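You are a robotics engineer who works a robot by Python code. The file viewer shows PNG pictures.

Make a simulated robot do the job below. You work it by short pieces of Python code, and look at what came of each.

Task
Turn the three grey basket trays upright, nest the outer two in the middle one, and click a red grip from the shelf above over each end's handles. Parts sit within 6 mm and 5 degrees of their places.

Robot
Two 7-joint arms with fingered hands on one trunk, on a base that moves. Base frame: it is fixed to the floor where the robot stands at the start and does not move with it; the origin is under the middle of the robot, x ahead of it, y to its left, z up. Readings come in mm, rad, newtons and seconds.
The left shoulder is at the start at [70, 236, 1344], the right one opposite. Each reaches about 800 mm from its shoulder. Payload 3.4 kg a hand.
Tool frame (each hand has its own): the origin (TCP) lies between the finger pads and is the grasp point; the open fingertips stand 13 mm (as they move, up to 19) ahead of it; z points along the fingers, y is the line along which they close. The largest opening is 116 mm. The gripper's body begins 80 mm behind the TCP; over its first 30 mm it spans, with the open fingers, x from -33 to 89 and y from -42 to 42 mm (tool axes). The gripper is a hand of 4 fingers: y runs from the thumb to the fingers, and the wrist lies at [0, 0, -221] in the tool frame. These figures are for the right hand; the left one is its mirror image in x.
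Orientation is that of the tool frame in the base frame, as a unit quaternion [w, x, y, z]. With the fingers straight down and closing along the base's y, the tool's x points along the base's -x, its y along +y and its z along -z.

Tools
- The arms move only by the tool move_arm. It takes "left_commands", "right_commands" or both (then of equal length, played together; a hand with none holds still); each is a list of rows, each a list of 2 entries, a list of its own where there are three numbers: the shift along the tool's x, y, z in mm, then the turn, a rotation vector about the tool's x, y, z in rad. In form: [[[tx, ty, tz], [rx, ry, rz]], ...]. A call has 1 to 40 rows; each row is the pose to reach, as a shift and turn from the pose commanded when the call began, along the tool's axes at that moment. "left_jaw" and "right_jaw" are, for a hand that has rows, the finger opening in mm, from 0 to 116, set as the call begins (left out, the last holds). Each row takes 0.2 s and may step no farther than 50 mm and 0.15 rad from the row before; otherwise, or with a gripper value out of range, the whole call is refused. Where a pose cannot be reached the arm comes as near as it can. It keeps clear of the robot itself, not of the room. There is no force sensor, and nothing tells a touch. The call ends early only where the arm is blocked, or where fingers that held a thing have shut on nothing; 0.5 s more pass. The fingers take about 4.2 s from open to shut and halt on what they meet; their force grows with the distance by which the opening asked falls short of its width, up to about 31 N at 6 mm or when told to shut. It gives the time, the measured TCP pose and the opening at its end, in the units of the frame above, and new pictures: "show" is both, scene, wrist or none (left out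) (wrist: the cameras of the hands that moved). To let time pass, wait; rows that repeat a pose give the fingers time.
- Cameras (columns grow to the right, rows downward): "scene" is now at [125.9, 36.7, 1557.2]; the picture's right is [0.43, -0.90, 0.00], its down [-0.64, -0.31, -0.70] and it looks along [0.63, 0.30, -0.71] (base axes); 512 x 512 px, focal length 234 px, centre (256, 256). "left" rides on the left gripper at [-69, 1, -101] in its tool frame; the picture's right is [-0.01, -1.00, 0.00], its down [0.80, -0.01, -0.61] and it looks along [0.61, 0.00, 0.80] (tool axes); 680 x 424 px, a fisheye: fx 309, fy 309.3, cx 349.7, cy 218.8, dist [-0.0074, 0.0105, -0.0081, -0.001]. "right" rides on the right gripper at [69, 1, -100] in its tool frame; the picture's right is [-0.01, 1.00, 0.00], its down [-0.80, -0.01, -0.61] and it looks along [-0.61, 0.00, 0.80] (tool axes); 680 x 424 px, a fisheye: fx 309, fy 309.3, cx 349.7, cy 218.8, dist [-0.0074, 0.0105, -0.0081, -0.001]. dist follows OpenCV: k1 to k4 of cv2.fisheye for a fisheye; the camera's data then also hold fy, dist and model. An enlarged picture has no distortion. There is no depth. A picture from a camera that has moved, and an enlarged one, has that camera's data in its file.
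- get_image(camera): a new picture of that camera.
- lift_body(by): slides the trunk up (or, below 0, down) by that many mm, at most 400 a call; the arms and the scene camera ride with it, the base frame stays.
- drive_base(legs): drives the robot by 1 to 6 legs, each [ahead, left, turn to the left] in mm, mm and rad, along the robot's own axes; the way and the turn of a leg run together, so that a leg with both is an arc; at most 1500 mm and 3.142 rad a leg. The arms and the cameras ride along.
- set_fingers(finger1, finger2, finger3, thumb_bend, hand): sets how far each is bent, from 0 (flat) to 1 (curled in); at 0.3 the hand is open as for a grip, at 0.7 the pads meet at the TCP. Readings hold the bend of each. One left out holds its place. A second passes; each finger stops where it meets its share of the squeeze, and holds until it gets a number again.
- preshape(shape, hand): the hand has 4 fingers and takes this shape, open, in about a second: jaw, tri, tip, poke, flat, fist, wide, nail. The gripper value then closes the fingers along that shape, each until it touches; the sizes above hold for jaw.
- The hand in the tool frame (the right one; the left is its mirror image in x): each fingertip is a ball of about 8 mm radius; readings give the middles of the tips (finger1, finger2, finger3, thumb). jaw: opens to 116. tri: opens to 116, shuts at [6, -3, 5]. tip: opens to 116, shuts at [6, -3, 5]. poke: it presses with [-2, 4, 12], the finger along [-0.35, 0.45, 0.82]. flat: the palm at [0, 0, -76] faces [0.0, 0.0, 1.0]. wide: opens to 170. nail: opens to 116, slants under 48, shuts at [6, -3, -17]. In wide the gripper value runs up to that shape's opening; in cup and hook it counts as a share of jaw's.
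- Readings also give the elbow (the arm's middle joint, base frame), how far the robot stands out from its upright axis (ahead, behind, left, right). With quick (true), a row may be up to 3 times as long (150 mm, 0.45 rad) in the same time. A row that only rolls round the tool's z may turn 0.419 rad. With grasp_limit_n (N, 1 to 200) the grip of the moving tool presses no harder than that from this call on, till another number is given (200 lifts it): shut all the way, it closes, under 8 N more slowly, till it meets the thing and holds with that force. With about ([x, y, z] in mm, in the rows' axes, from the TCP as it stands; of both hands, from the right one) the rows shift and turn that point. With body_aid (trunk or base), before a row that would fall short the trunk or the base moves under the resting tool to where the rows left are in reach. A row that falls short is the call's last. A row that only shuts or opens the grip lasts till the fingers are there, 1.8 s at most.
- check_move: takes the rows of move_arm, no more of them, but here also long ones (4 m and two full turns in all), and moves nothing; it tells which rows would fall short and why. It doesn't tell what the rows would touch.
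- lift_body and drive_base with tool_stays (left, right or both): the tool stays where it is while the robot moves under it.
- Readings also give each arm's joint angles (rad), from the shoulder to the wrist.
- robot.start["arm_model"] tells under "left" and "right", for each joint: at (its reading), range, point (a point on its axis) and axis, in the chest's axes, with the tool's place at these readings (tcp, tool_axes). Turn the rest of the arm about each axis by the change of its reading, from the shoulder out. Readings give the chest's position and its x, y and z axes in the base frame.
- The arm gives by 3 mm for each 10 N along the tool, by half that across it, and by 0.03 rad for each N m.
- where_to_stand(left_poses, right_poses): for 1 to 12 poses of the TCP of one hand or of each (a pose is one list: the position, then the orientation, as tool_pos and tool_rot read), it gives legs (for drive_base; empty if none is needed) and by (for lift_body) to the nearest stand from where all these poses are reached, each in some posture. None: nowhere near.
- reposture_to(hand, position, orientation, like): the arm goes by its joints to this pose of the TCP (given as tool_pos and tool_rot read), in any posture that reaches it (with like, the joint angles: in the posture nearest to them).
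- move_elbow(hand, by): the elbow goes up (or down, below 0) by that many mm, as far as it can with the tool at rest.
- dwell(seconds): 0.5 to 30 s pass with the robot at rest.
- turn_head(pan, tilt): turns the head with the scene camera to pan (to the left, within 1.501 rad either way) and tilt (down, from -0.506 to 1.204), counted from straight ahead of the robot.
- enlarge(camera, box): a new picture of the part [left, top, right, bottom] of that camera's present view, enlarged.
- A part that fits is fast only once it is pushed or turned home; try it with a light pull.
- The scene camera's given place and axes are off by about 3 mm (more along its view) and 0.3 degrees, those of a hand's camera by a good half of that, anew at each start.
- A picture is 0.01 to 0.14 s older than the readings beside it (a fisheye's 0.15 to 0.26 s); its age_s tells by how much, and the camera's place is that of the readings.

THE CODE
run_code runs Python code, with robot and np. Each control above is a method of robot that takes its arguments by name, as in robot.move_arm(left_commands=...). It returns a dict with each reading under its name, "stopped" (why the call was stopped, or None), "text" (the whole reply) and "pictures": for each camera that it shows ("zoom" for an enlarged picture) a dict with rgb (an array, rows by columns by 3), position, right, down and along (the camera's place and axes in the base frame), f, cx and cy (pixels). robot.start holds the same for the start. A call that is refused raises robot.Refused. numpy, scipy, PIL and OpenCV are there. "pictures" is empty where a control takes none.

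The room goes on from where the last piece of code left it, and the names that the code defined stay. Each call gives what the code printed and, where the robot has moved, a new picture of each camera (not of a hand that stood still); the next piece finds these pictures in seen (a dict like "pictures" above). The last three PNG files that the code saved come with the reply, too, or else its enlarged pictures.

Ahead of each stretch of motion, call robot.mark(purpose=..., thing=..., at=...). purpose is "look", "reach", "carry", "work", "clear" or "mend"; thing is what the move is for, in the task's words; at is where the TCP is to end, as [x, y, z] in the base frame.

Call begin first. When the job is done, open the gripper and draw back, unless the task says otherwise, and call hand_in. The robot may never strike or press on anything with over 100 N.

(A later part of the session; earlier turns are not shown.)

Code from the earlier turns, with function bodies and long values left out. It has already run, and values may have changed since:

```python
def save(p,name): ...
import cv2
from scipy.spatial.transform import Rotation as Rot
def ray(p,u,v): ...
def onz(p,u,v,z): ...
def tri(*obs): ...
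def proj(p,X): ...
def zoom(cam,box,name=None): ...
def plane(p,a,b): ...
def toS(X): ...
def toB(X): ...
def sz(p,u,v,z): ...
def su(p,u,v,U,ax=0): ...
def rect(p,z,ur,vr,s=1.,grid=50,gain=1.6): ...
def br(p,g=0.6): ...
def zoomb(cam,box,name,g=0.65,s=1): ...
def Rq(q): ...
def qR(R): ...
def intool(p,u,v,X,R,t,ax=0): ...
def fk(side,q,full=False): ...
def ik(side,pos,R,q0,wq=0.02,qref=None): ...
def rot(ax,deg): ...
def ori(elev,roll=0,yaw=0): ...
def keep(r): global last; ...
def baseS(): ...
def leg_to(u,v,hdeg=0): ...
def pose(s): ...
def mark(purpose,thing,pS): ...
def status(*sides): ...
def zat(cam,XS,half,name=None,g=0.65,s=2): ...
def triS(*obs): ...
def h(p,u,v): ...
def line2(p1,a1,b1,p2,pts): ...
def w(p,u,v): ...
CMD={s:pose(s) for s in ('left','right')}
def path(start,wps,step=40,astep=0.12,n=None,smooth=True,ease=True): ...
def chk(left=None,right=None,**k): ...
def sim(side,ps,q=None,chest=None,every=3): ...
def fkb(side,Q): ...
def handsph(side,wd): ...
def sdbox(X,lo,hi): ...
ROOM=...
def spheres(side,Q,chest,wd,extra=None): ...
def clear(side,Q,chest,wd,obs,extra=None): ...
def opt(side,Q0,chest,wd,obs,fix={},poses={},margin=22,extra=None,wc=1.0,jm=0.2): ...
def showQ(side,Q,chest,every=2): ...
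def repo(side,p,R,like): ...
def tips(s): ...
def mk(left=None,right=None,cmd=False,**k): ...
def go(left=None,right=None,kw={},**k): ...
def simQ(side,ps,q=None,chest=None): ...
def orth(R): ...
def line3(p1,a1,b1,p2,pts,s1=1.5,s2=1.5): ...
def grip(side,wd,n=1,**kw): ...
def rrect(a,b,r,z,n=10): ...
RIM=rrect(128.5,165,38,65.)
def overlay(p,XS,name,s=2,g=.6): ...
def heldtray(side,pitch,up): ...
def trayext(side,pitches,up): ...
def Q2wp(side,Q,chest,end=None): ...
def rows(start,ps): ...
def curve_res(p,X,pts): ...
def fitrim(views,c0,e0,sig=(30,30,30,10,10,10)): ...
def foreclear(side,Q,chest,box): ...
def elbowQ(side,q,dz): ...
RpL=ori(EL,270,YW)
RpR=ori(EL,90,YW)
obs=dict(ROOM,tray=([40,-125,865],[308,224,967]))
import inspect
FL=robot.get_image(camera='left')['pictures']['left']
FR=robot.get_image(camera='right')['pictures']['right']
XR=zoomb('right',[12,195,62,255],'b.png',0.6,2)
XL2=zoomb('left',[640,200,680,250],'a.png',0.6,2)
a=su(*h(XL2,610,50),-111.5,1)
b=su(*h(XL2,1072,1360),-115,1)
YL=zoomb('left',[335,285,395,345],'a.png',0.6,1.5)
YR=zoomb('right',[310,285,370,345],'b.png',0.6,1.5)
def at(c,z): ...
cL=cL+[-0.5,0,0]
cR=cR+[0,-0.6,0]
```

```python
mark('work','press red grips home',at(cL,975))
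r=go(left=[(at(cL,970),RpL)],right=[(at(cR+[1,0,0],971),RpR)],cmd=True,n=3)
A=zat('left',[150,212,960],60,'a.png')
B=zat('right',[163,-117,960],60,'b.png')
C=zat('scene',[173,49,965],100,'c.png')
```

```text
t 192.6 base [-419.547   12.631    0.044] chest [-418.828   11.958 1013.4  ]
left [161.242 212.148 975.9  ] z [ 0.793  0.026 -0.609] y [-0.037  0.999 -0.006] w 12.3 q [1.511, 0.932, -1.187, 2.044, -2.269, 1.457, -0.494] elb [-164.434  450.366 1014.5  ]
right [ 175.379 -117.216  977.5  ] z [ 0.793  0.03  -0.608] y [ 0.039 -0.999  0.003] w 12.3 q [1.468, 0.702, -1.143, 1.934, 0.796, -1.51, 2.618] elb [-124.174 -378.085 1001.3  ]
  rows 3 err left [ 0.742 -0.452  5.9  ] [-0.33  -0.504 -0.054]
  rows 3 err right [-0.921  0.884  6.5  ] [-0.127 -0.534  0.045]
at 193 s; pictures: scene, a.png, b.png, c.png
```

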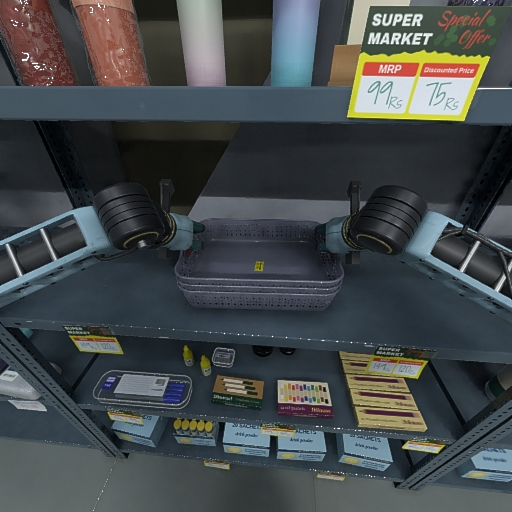

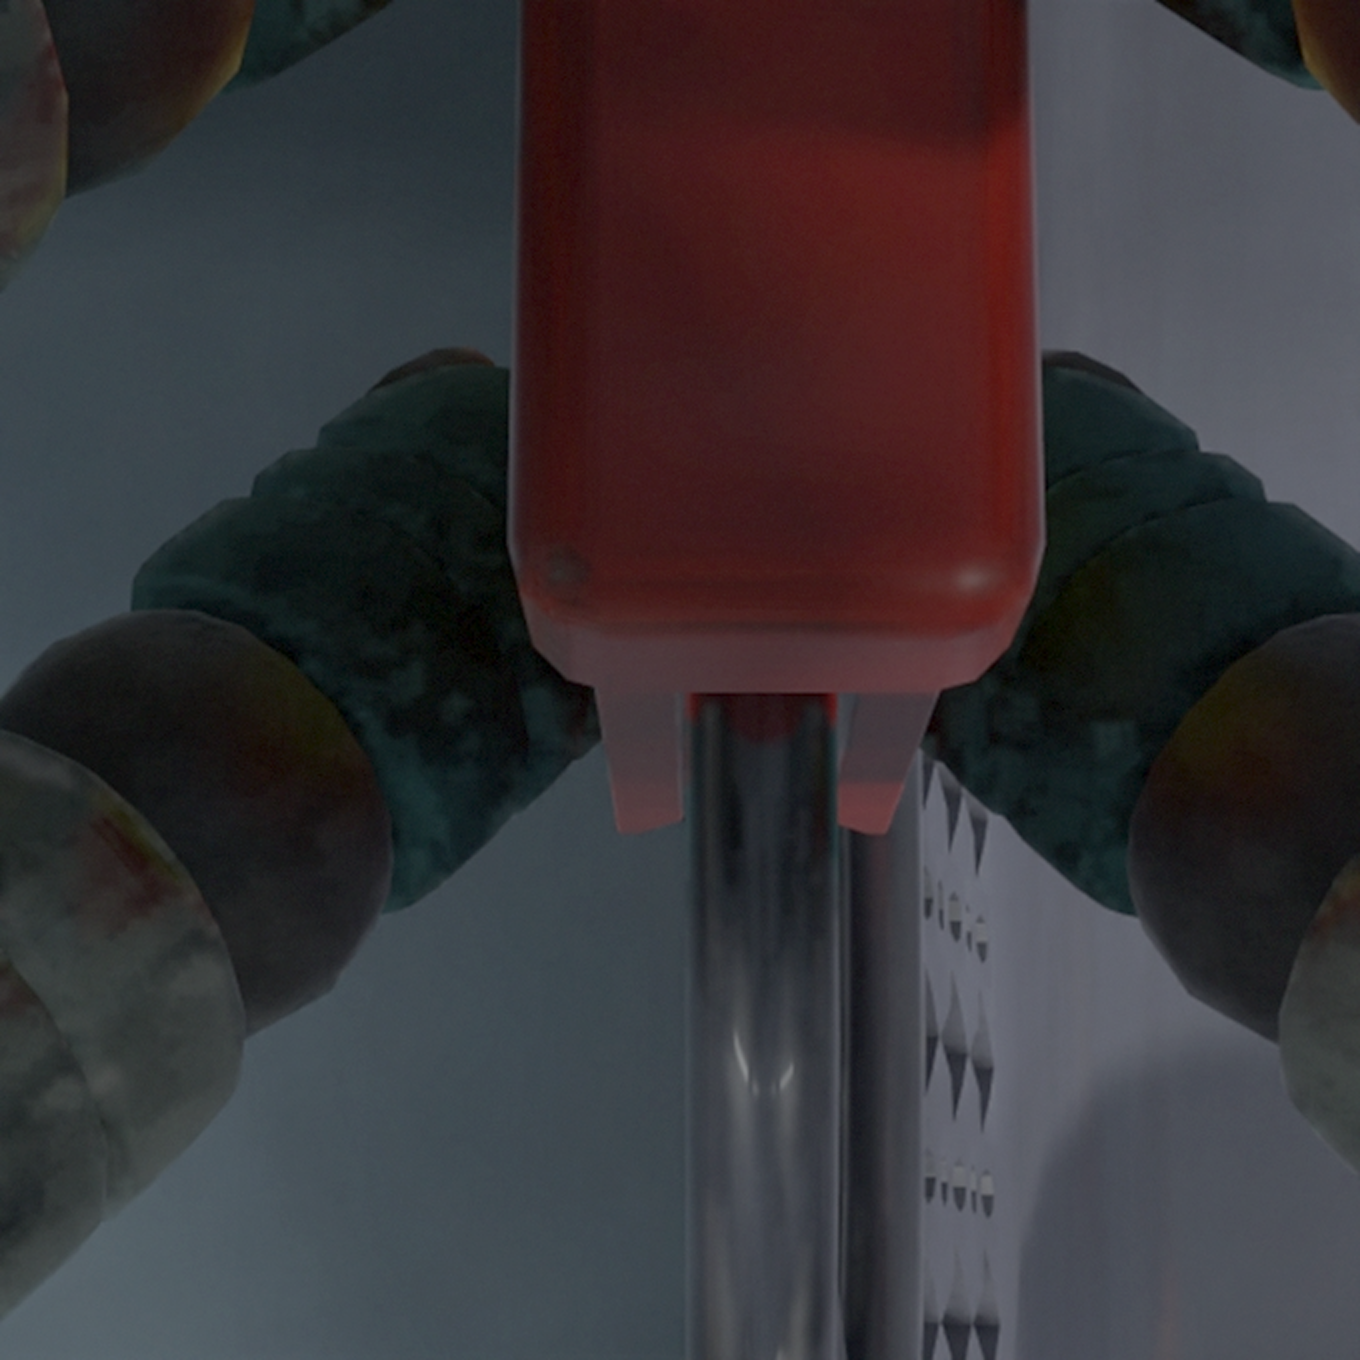

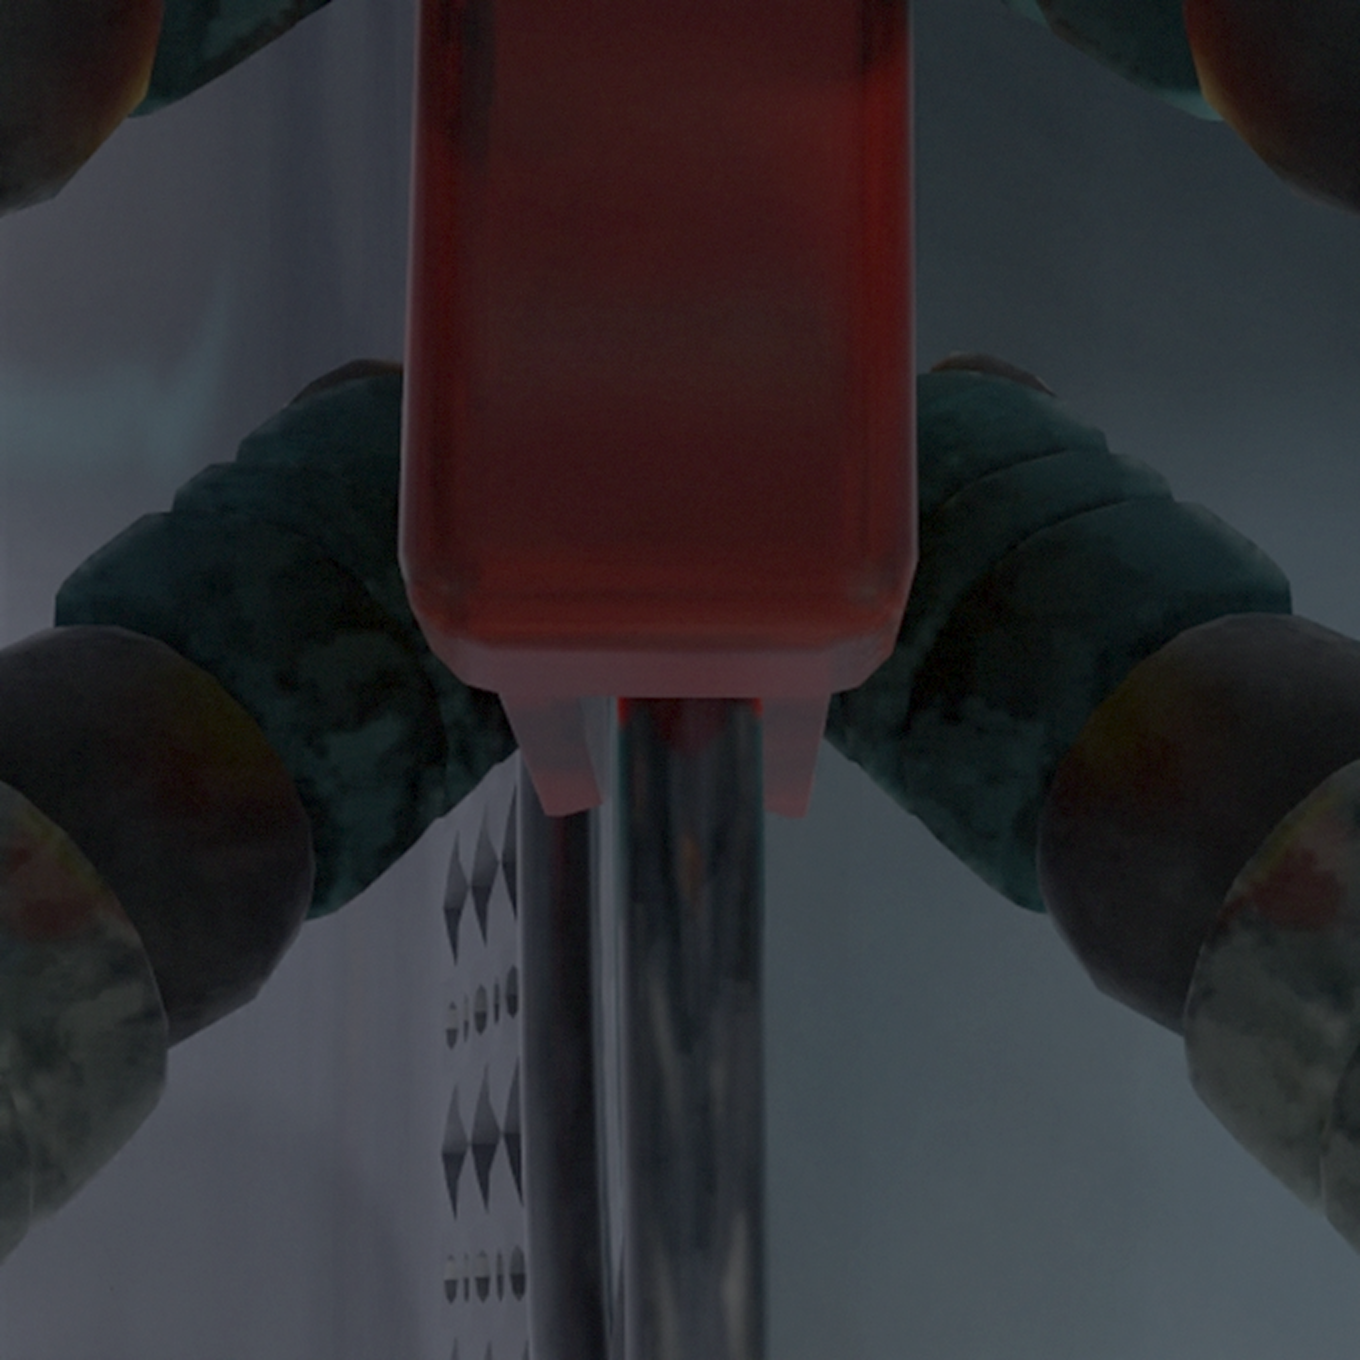

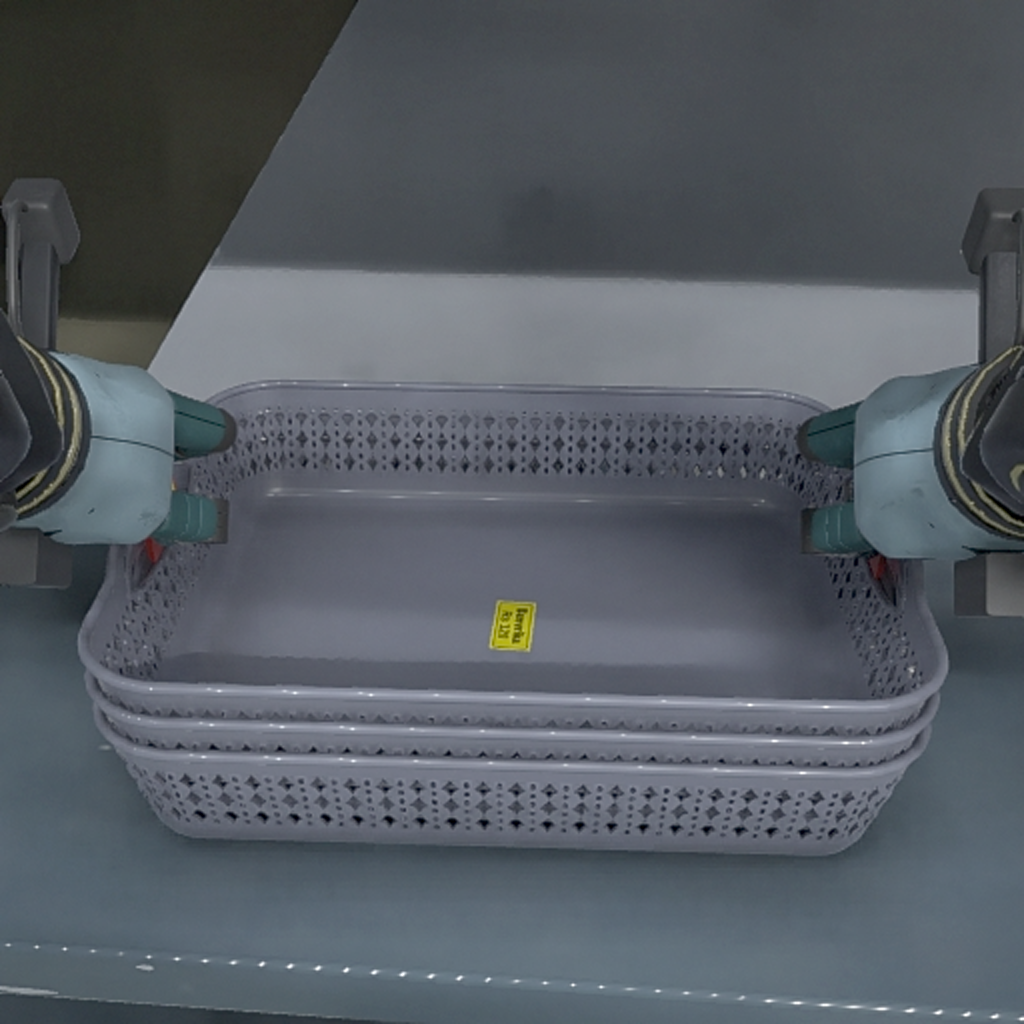

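```python
C0=zat('scene',[60,49,915],100)
mark('work','light pull on red grips',at(cL,985))
r=go(left=[(at(cL,985),RpL)],right=[(at(cR,986),RpR)],cmd=True,n=4)
A=zat('left',[150,212,968],60,'a.png')
B=zat('right',[163,-117,968],60,'b.png')
C1=zat('scene',[60,49,915],100)
save(cv2.resize(np.hstack([br(C0,.65),br(C1,.65)]),None,fx=1.6,fy=1.6,interpolation=cv2.INTER_CUBIC),'c.png')
```

```text
t 194.0 base [-419.769   12.602    0.044] chest [-416.526   14.016 1013.4  ]
left [164.199 210.909 982.2  ] z [ 0.788  0.029 -0.616] y [-0.038  0.999 -0.003] w 12.3 q [1.532, 0.922, -1.176, 2.032, -2.244, 1.478, -0.508] elb [-165.219  450.85  1018.7  ]
right [ 178.755 -117.859  984.3  ] z [ 0.786  0.028 -0.618] y [ 0.036 -0.999  0.001] w 12.3 q [1.485, 0.691, -1.127, 1.92, 0.819, -1.532, 2.606] elb [-120.875 -379.866 1005.9  ]
  rows 4 err left [ 3.699 -1.691 -2.8  ] [-0.153 -0.012 -0.005]
  rows 4 err right [ 3.455  0.241 -1.7  ] [-0.081  0.132 -0.116]
at 194 s; pictures: scene, right, left, a.png, b.png, c.png
```

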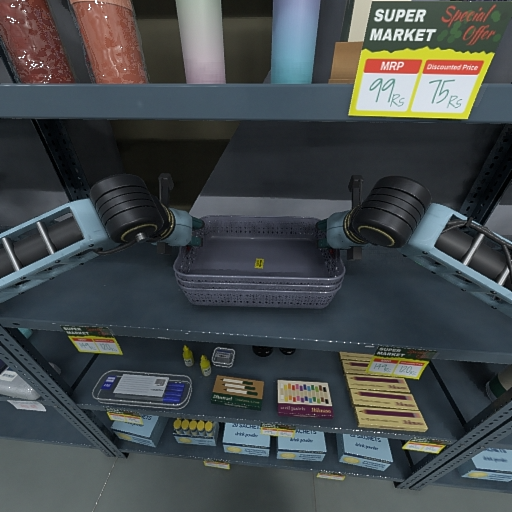

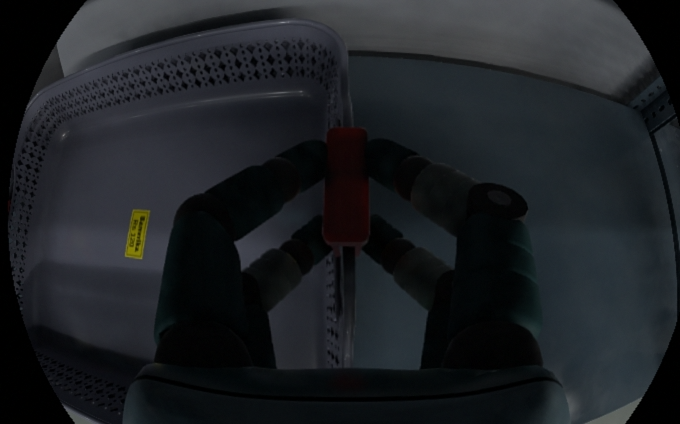

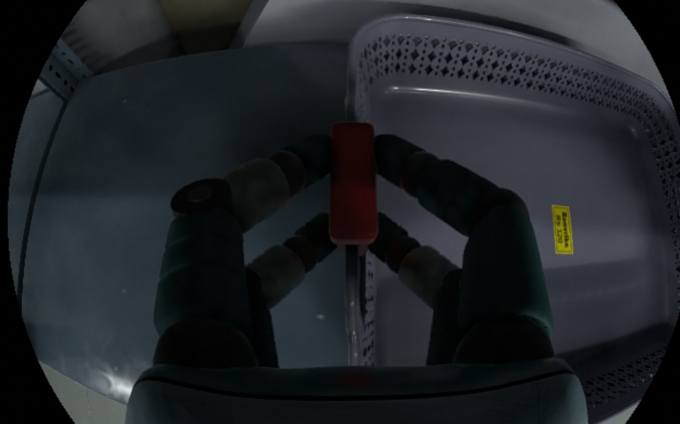

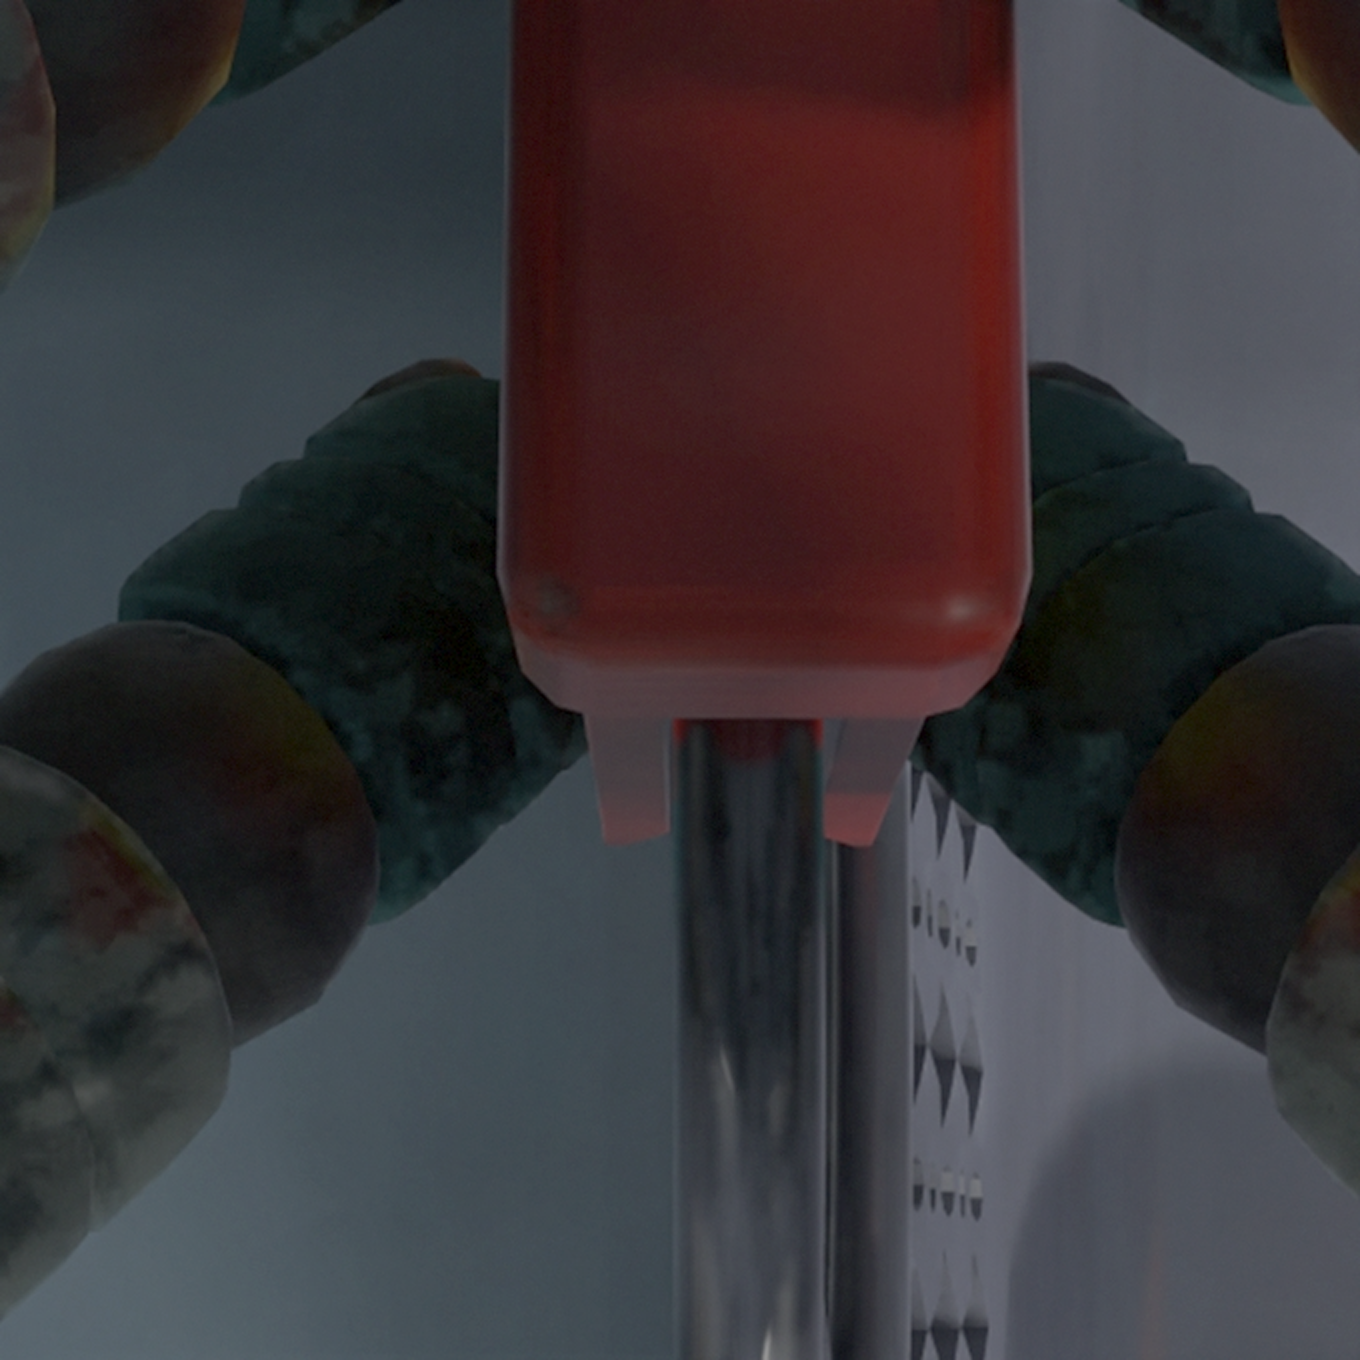

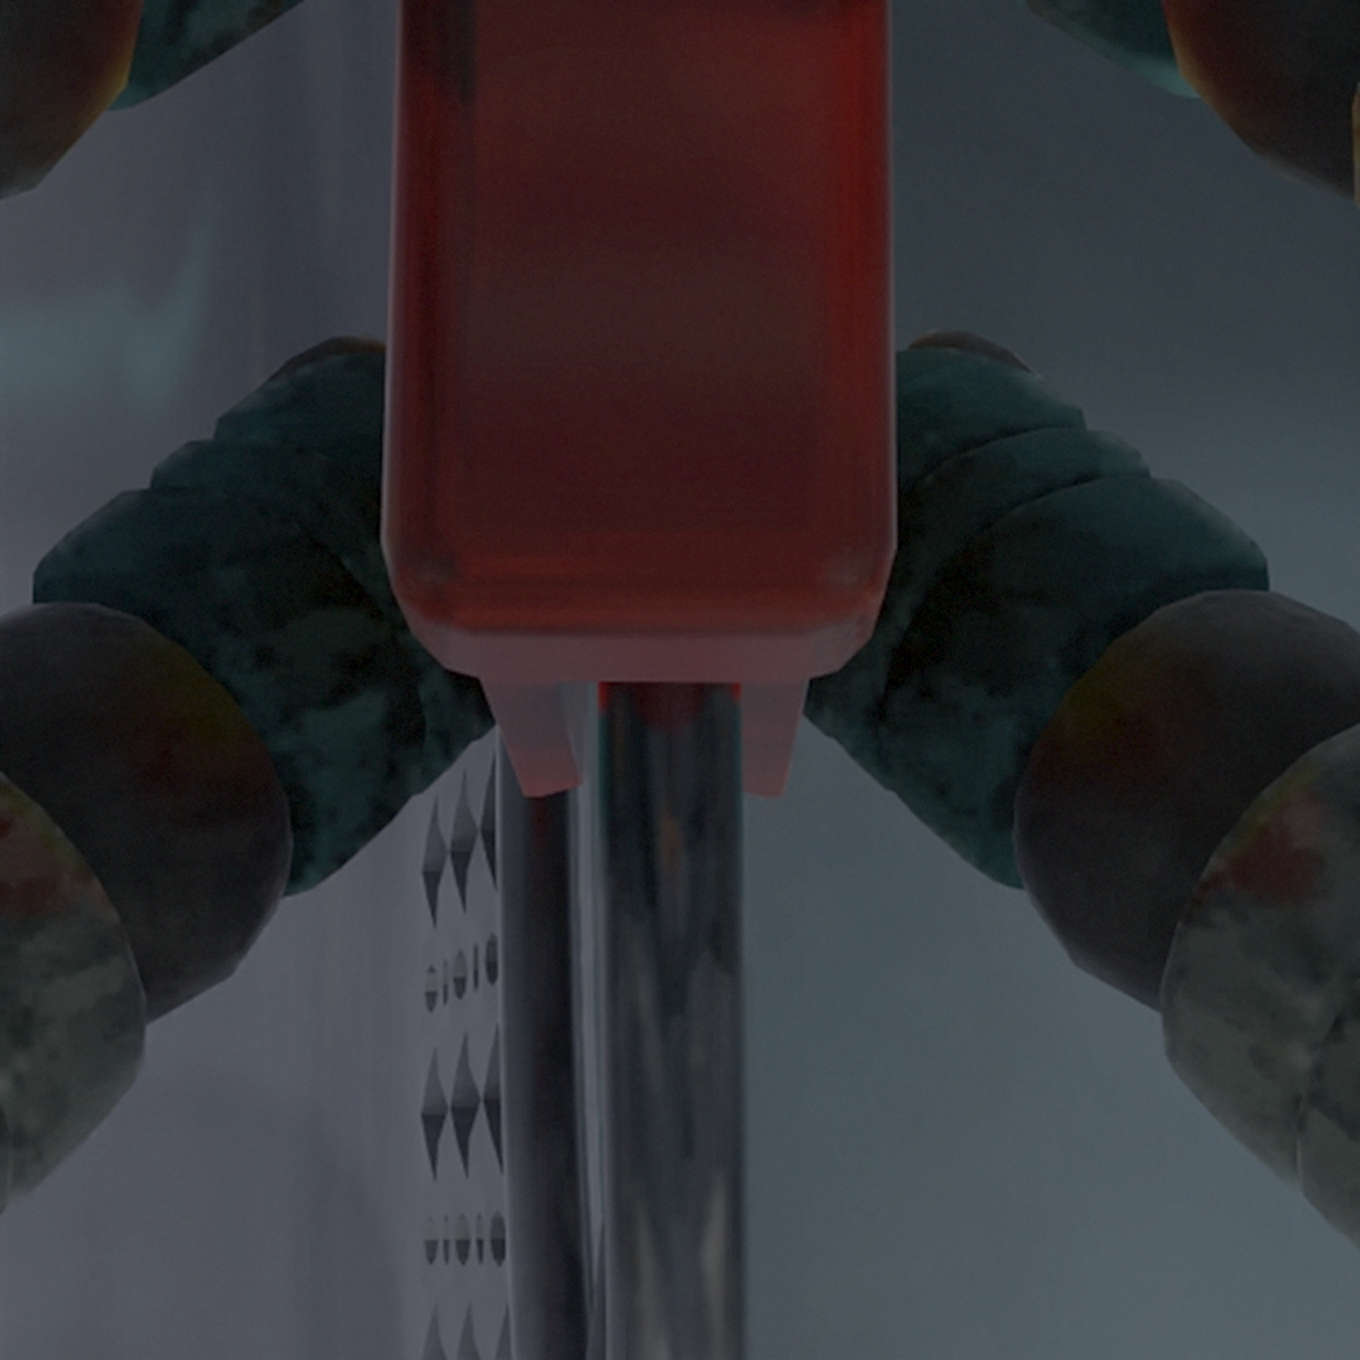

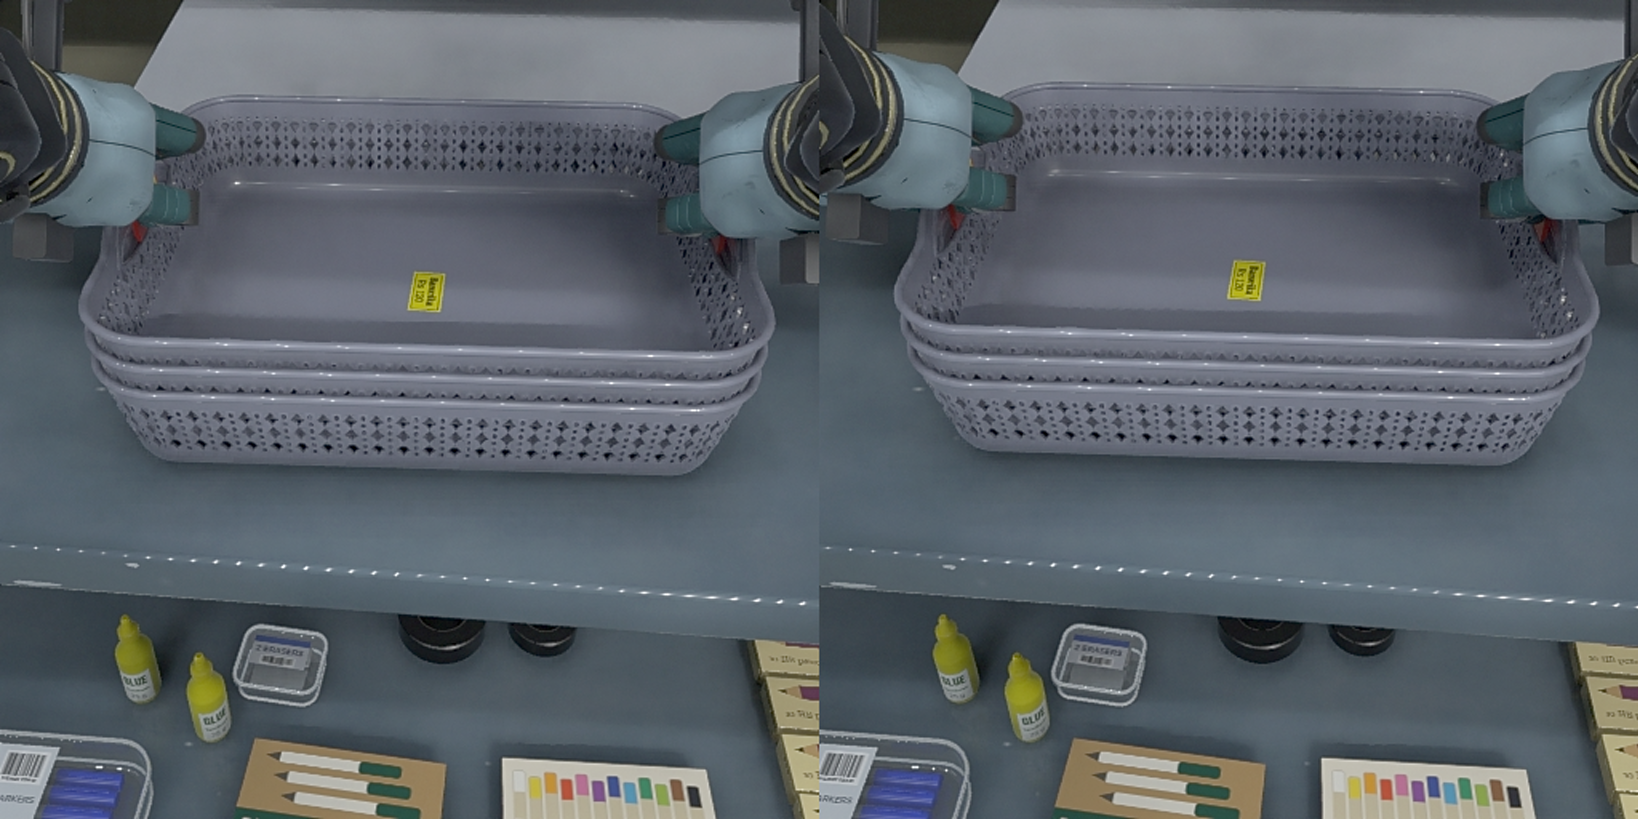

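```python
bxL=[295,175,415,295];bxR=[290,175,410,295]
A0=zoom('left',bxL);B0=zoom('right',bxR)
cL2=cL+[0,1.3,0];cR2=cR+[0,-1.0,0]
r=go(left=[(at(cL2,986),RpL)],right=[(at(cR2,987),RpR)],cmd=True,n=2)
A1=zoom('left',bxL);B1=zoom('right',bxR)
C2=zat('scene',[60,49,915],100)
def two(a,b,n): save(cv2.resize(np.vstack([br(a,.6)[330:600,170:510],br(b,.6)[330:600,170:510]]),None,fx=2.5,fy=2.5,interpolation=cv2.INTER_CUBIC),n)
two(A0,A1,'a.png');two(B0,B1,'b.png')
save(cv2.resize(np.hstack([br(C1,.65),br(C2,.65)]),None,fx=1.6,fy=1.6,interpolation=cv2.INTER_CUBIC),'c.png')
```

```text
t 194.7 base [-419.642   12.664    0.044] chest [-416.62    14.049 1013.4  ]
left [162.634 212.194 983.9  ] z [ 0.789  0.026 -0.614] y [-0.036  0.999 -0.004] w 12.4 q [1.532, 0.925, -1.173, 2.035, -2.239, 1.478, -0.51] elb [-161.288  449.062 1015.   ]
right [ 177.026 -117.046  985.9  ] z [ 0.789  0.027 -0.614] y [ 0.036 -0.999  0.002] w 12.3 q [1.485, 0.691, -1.126, 1.922, 0.82, -1.534, 2.604] elb [-120.875 -379.866 1005.9  ]
  rows 2 err left [ 2.134 -1.706 -2.1  ] [-0.22  -0.106 -0.165]
  rows 2 err right [ 1.726  2.054 -1.1  ] [-0.118 -0.121 -0.116]
at 195 s; pictures: scene, a.png, b.png, c.png
```

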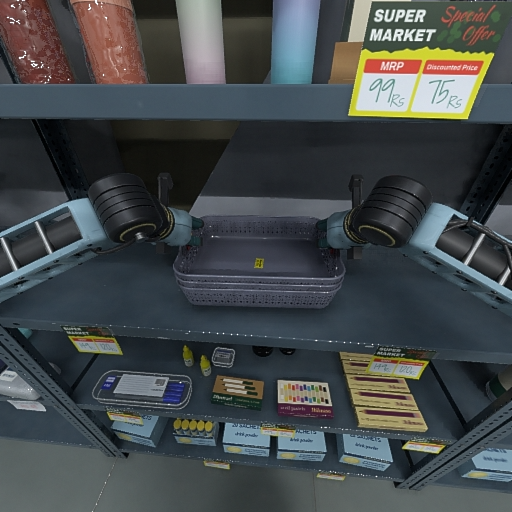

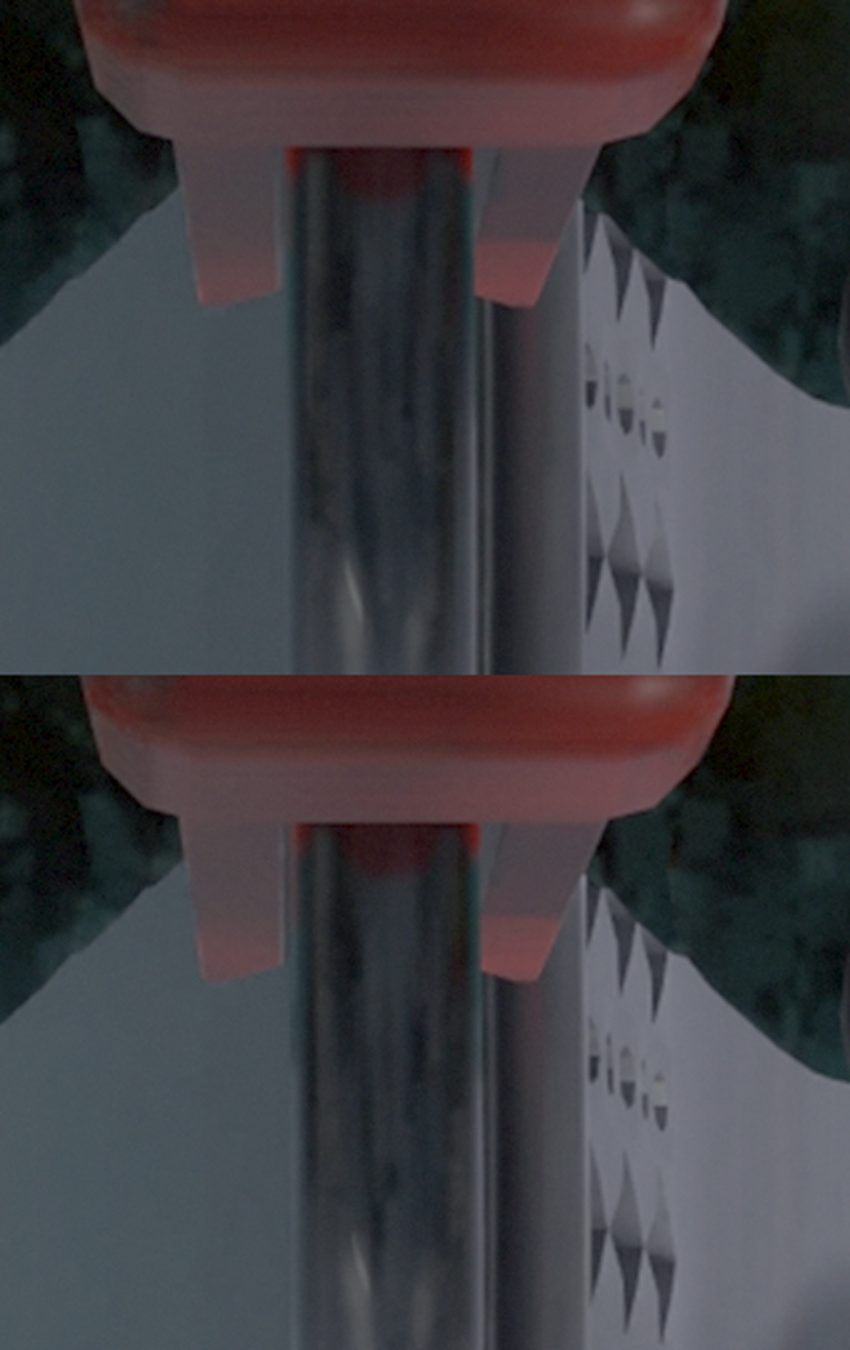

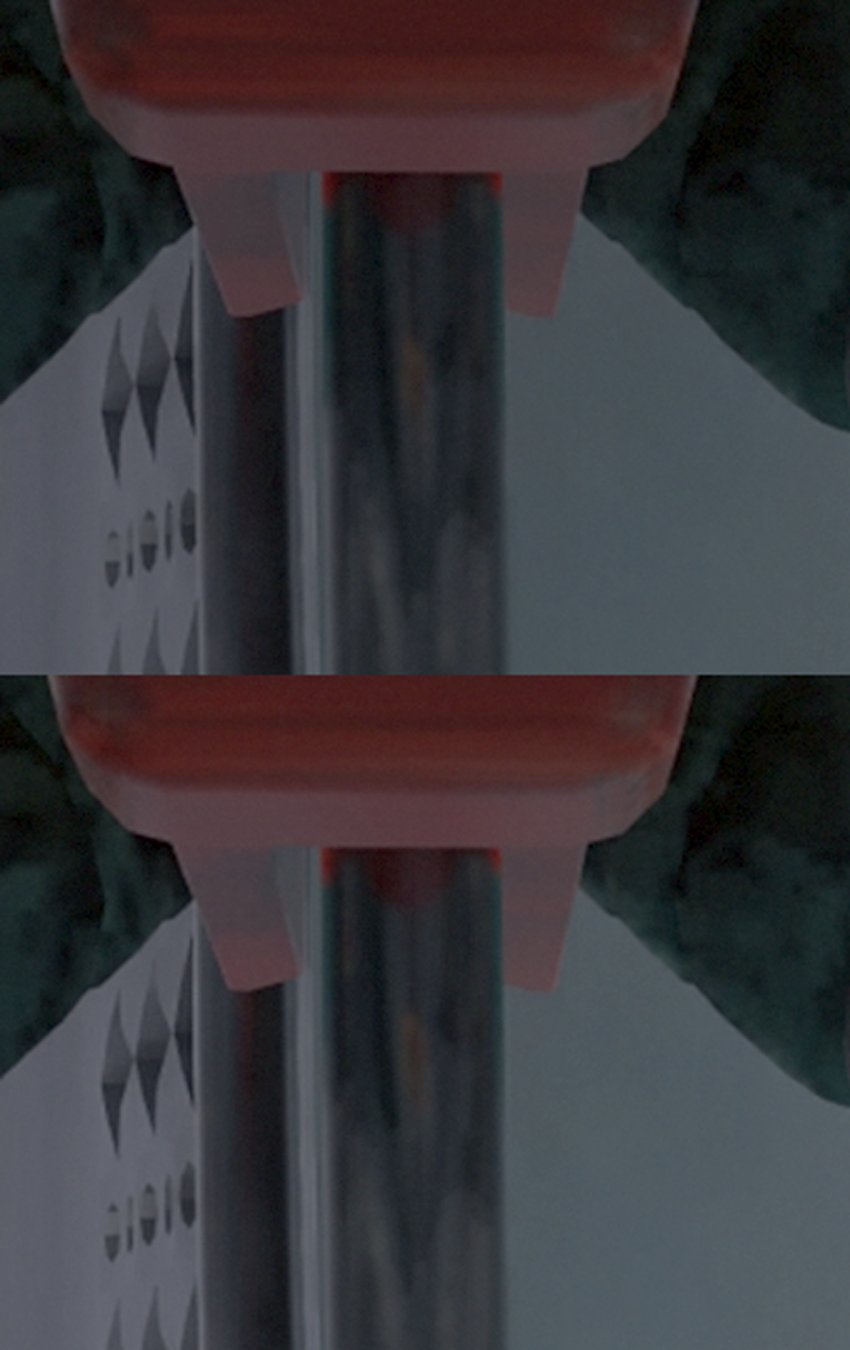

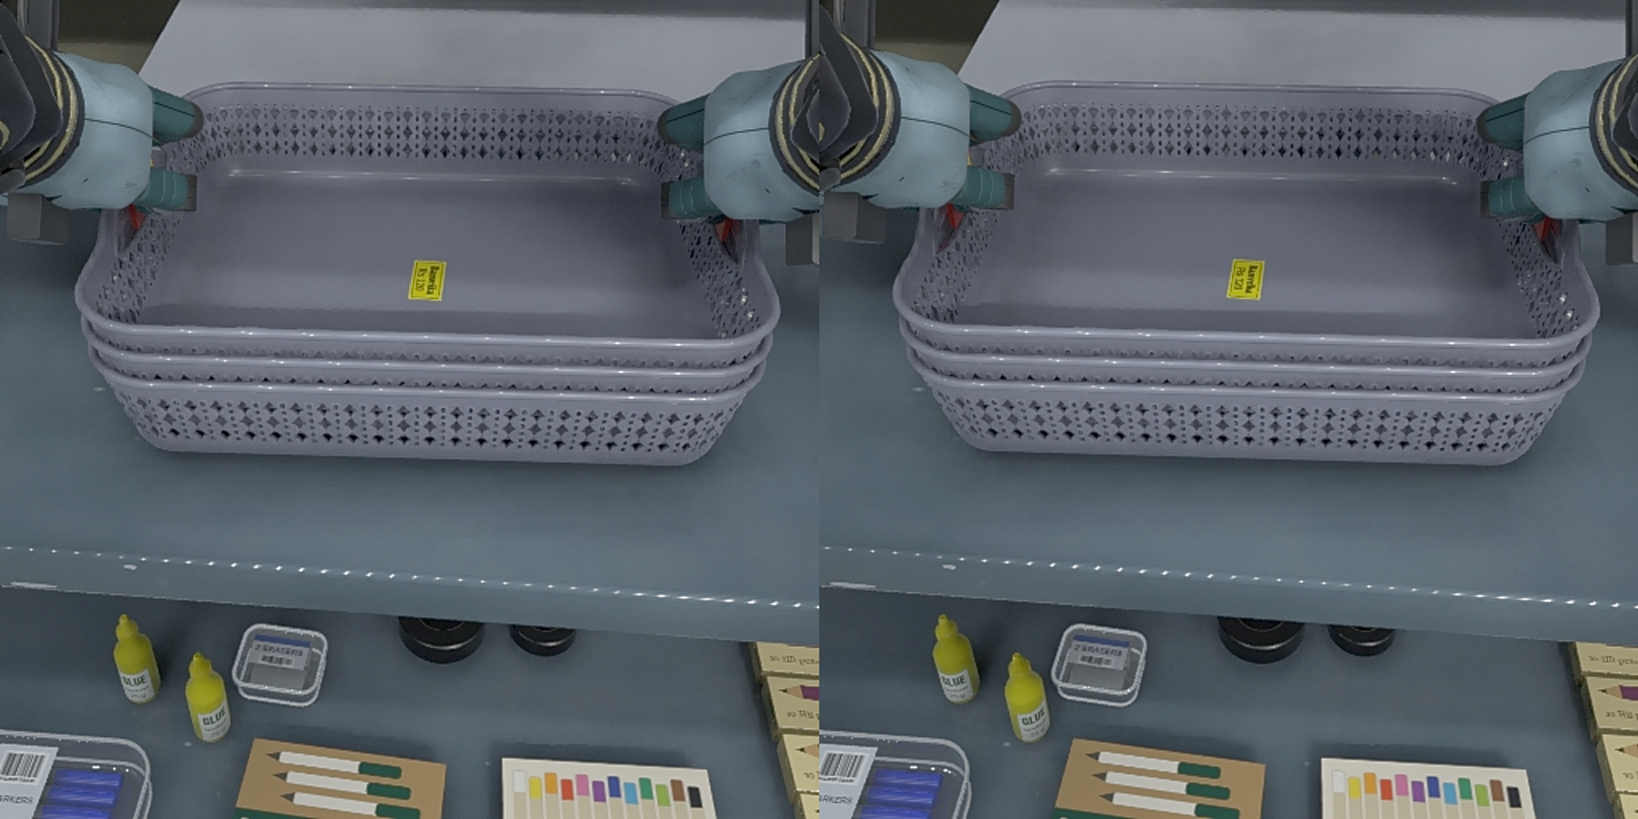

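```python
P0=robot.start['pictures']['scene']
print(RIM.min(0),RIM.max(0))
Rz=rot('z',2.2) if False else Rot.from_euler('z',2.2,degrees=True).as_matrix()
X=RIM.copy();X[:,2]=-(X[:,2]-X[:,2].max())+865
overlay(P0,[X@Rz.T+[173,47,0]],'a.png',s=3)
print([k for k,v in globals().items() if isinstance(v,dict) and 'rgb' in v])
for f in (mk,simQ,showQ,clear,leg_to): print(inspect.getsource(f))
print(ROOM); print(obs)
```

```text
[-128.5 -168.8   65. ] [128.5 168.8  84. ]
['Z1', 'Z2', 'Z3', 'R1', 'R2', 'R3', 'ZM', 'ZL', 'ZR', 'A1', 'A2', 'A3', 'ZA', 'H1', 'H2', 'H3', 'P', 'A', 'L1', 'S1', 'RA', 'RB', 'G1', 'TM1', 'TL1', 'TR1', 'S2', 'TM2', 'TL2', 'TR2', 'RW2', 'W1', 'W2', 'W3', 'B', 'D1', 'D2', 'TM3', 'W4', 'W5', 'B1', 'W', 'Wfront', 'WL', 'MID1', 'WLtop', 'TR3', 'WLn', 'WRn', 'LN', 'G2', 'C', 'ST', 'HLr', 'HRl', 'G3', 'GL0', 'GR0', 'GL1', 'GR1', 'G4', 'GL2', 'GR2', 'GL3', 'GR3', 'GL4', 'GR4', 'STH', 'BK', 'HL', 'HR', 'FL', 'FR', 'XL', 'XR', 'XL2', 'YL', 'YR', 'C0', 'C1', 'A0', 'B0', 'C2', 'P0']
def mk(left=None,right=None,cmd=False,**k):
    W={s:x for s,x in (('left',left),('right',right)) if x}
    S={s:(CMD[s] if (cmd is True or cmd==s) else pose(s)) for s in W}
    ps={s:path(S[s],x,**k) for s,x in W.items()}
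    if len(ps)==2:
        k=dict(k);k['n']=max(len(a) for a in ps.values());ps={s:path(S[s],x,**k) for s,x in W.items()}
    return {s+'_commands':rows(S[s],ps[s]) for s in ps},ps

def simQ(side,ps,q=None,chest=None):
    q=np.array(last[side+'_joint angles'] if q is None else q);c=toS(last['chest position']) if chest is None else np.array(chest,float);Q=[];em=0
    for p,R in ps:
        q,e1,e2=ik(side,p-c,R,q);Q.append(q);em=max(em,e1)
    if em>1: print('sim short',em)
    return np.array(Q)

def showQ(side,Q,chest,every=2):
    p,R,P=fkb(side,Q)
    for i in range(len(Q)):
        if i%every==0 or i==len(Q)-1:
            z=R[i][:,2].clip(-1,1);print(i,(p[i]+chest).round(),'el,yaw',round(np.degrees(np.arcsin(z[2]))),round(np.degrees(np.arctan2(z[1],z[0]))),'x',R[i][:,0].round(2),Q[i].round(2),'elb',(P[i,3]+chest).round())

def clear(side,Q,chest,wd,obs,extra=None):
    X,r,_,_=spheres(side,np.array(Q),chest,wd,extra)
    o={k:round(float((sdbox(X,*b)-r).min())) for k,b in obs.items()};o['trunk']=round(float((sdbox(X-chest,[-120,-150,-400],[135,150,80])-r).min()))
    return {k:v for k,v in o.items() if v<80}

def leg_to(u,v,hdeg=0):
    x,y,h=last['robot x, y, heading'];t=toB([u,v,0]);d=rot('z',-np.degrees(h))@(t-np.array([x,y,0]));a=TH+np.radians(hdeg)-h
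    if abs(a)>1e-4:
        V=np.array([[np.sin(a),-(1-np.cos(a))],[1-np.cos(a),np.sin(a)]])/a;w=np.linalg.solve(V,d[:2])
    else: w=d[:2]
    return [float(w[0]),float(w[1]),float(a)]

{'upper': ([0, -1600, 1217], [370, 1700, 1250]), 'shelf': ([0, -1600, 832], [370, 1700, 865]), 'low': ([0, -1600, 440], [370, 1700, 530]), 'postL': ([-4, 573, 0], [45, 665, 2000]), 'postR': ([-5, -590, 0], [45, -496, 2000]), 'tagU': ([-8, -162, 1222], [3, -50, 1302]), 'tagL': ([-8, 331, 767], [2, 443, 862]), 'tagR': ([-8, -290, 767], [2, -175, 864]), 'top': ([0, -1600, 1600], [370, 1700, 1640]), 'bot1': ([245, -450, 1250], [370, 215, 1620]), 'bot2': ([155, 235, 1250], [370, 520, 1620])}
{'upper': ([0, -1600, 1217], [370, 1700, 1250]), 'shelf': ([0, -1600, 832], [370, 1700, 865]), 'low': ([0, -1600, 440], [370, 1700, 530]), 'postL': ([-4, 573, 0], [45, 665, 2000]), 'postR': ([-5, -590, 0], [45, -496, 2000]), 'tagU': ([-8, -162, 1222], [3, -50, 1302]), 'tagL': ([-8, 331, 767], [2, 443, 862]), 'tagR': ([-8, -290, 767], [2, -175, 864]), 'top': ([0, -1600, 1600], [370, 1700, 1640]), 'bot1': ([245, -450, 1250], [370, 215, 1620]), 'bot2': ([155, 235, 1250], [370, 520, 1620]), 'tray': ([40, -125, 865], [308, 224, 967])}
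at 195 s; pictures: a.png
```

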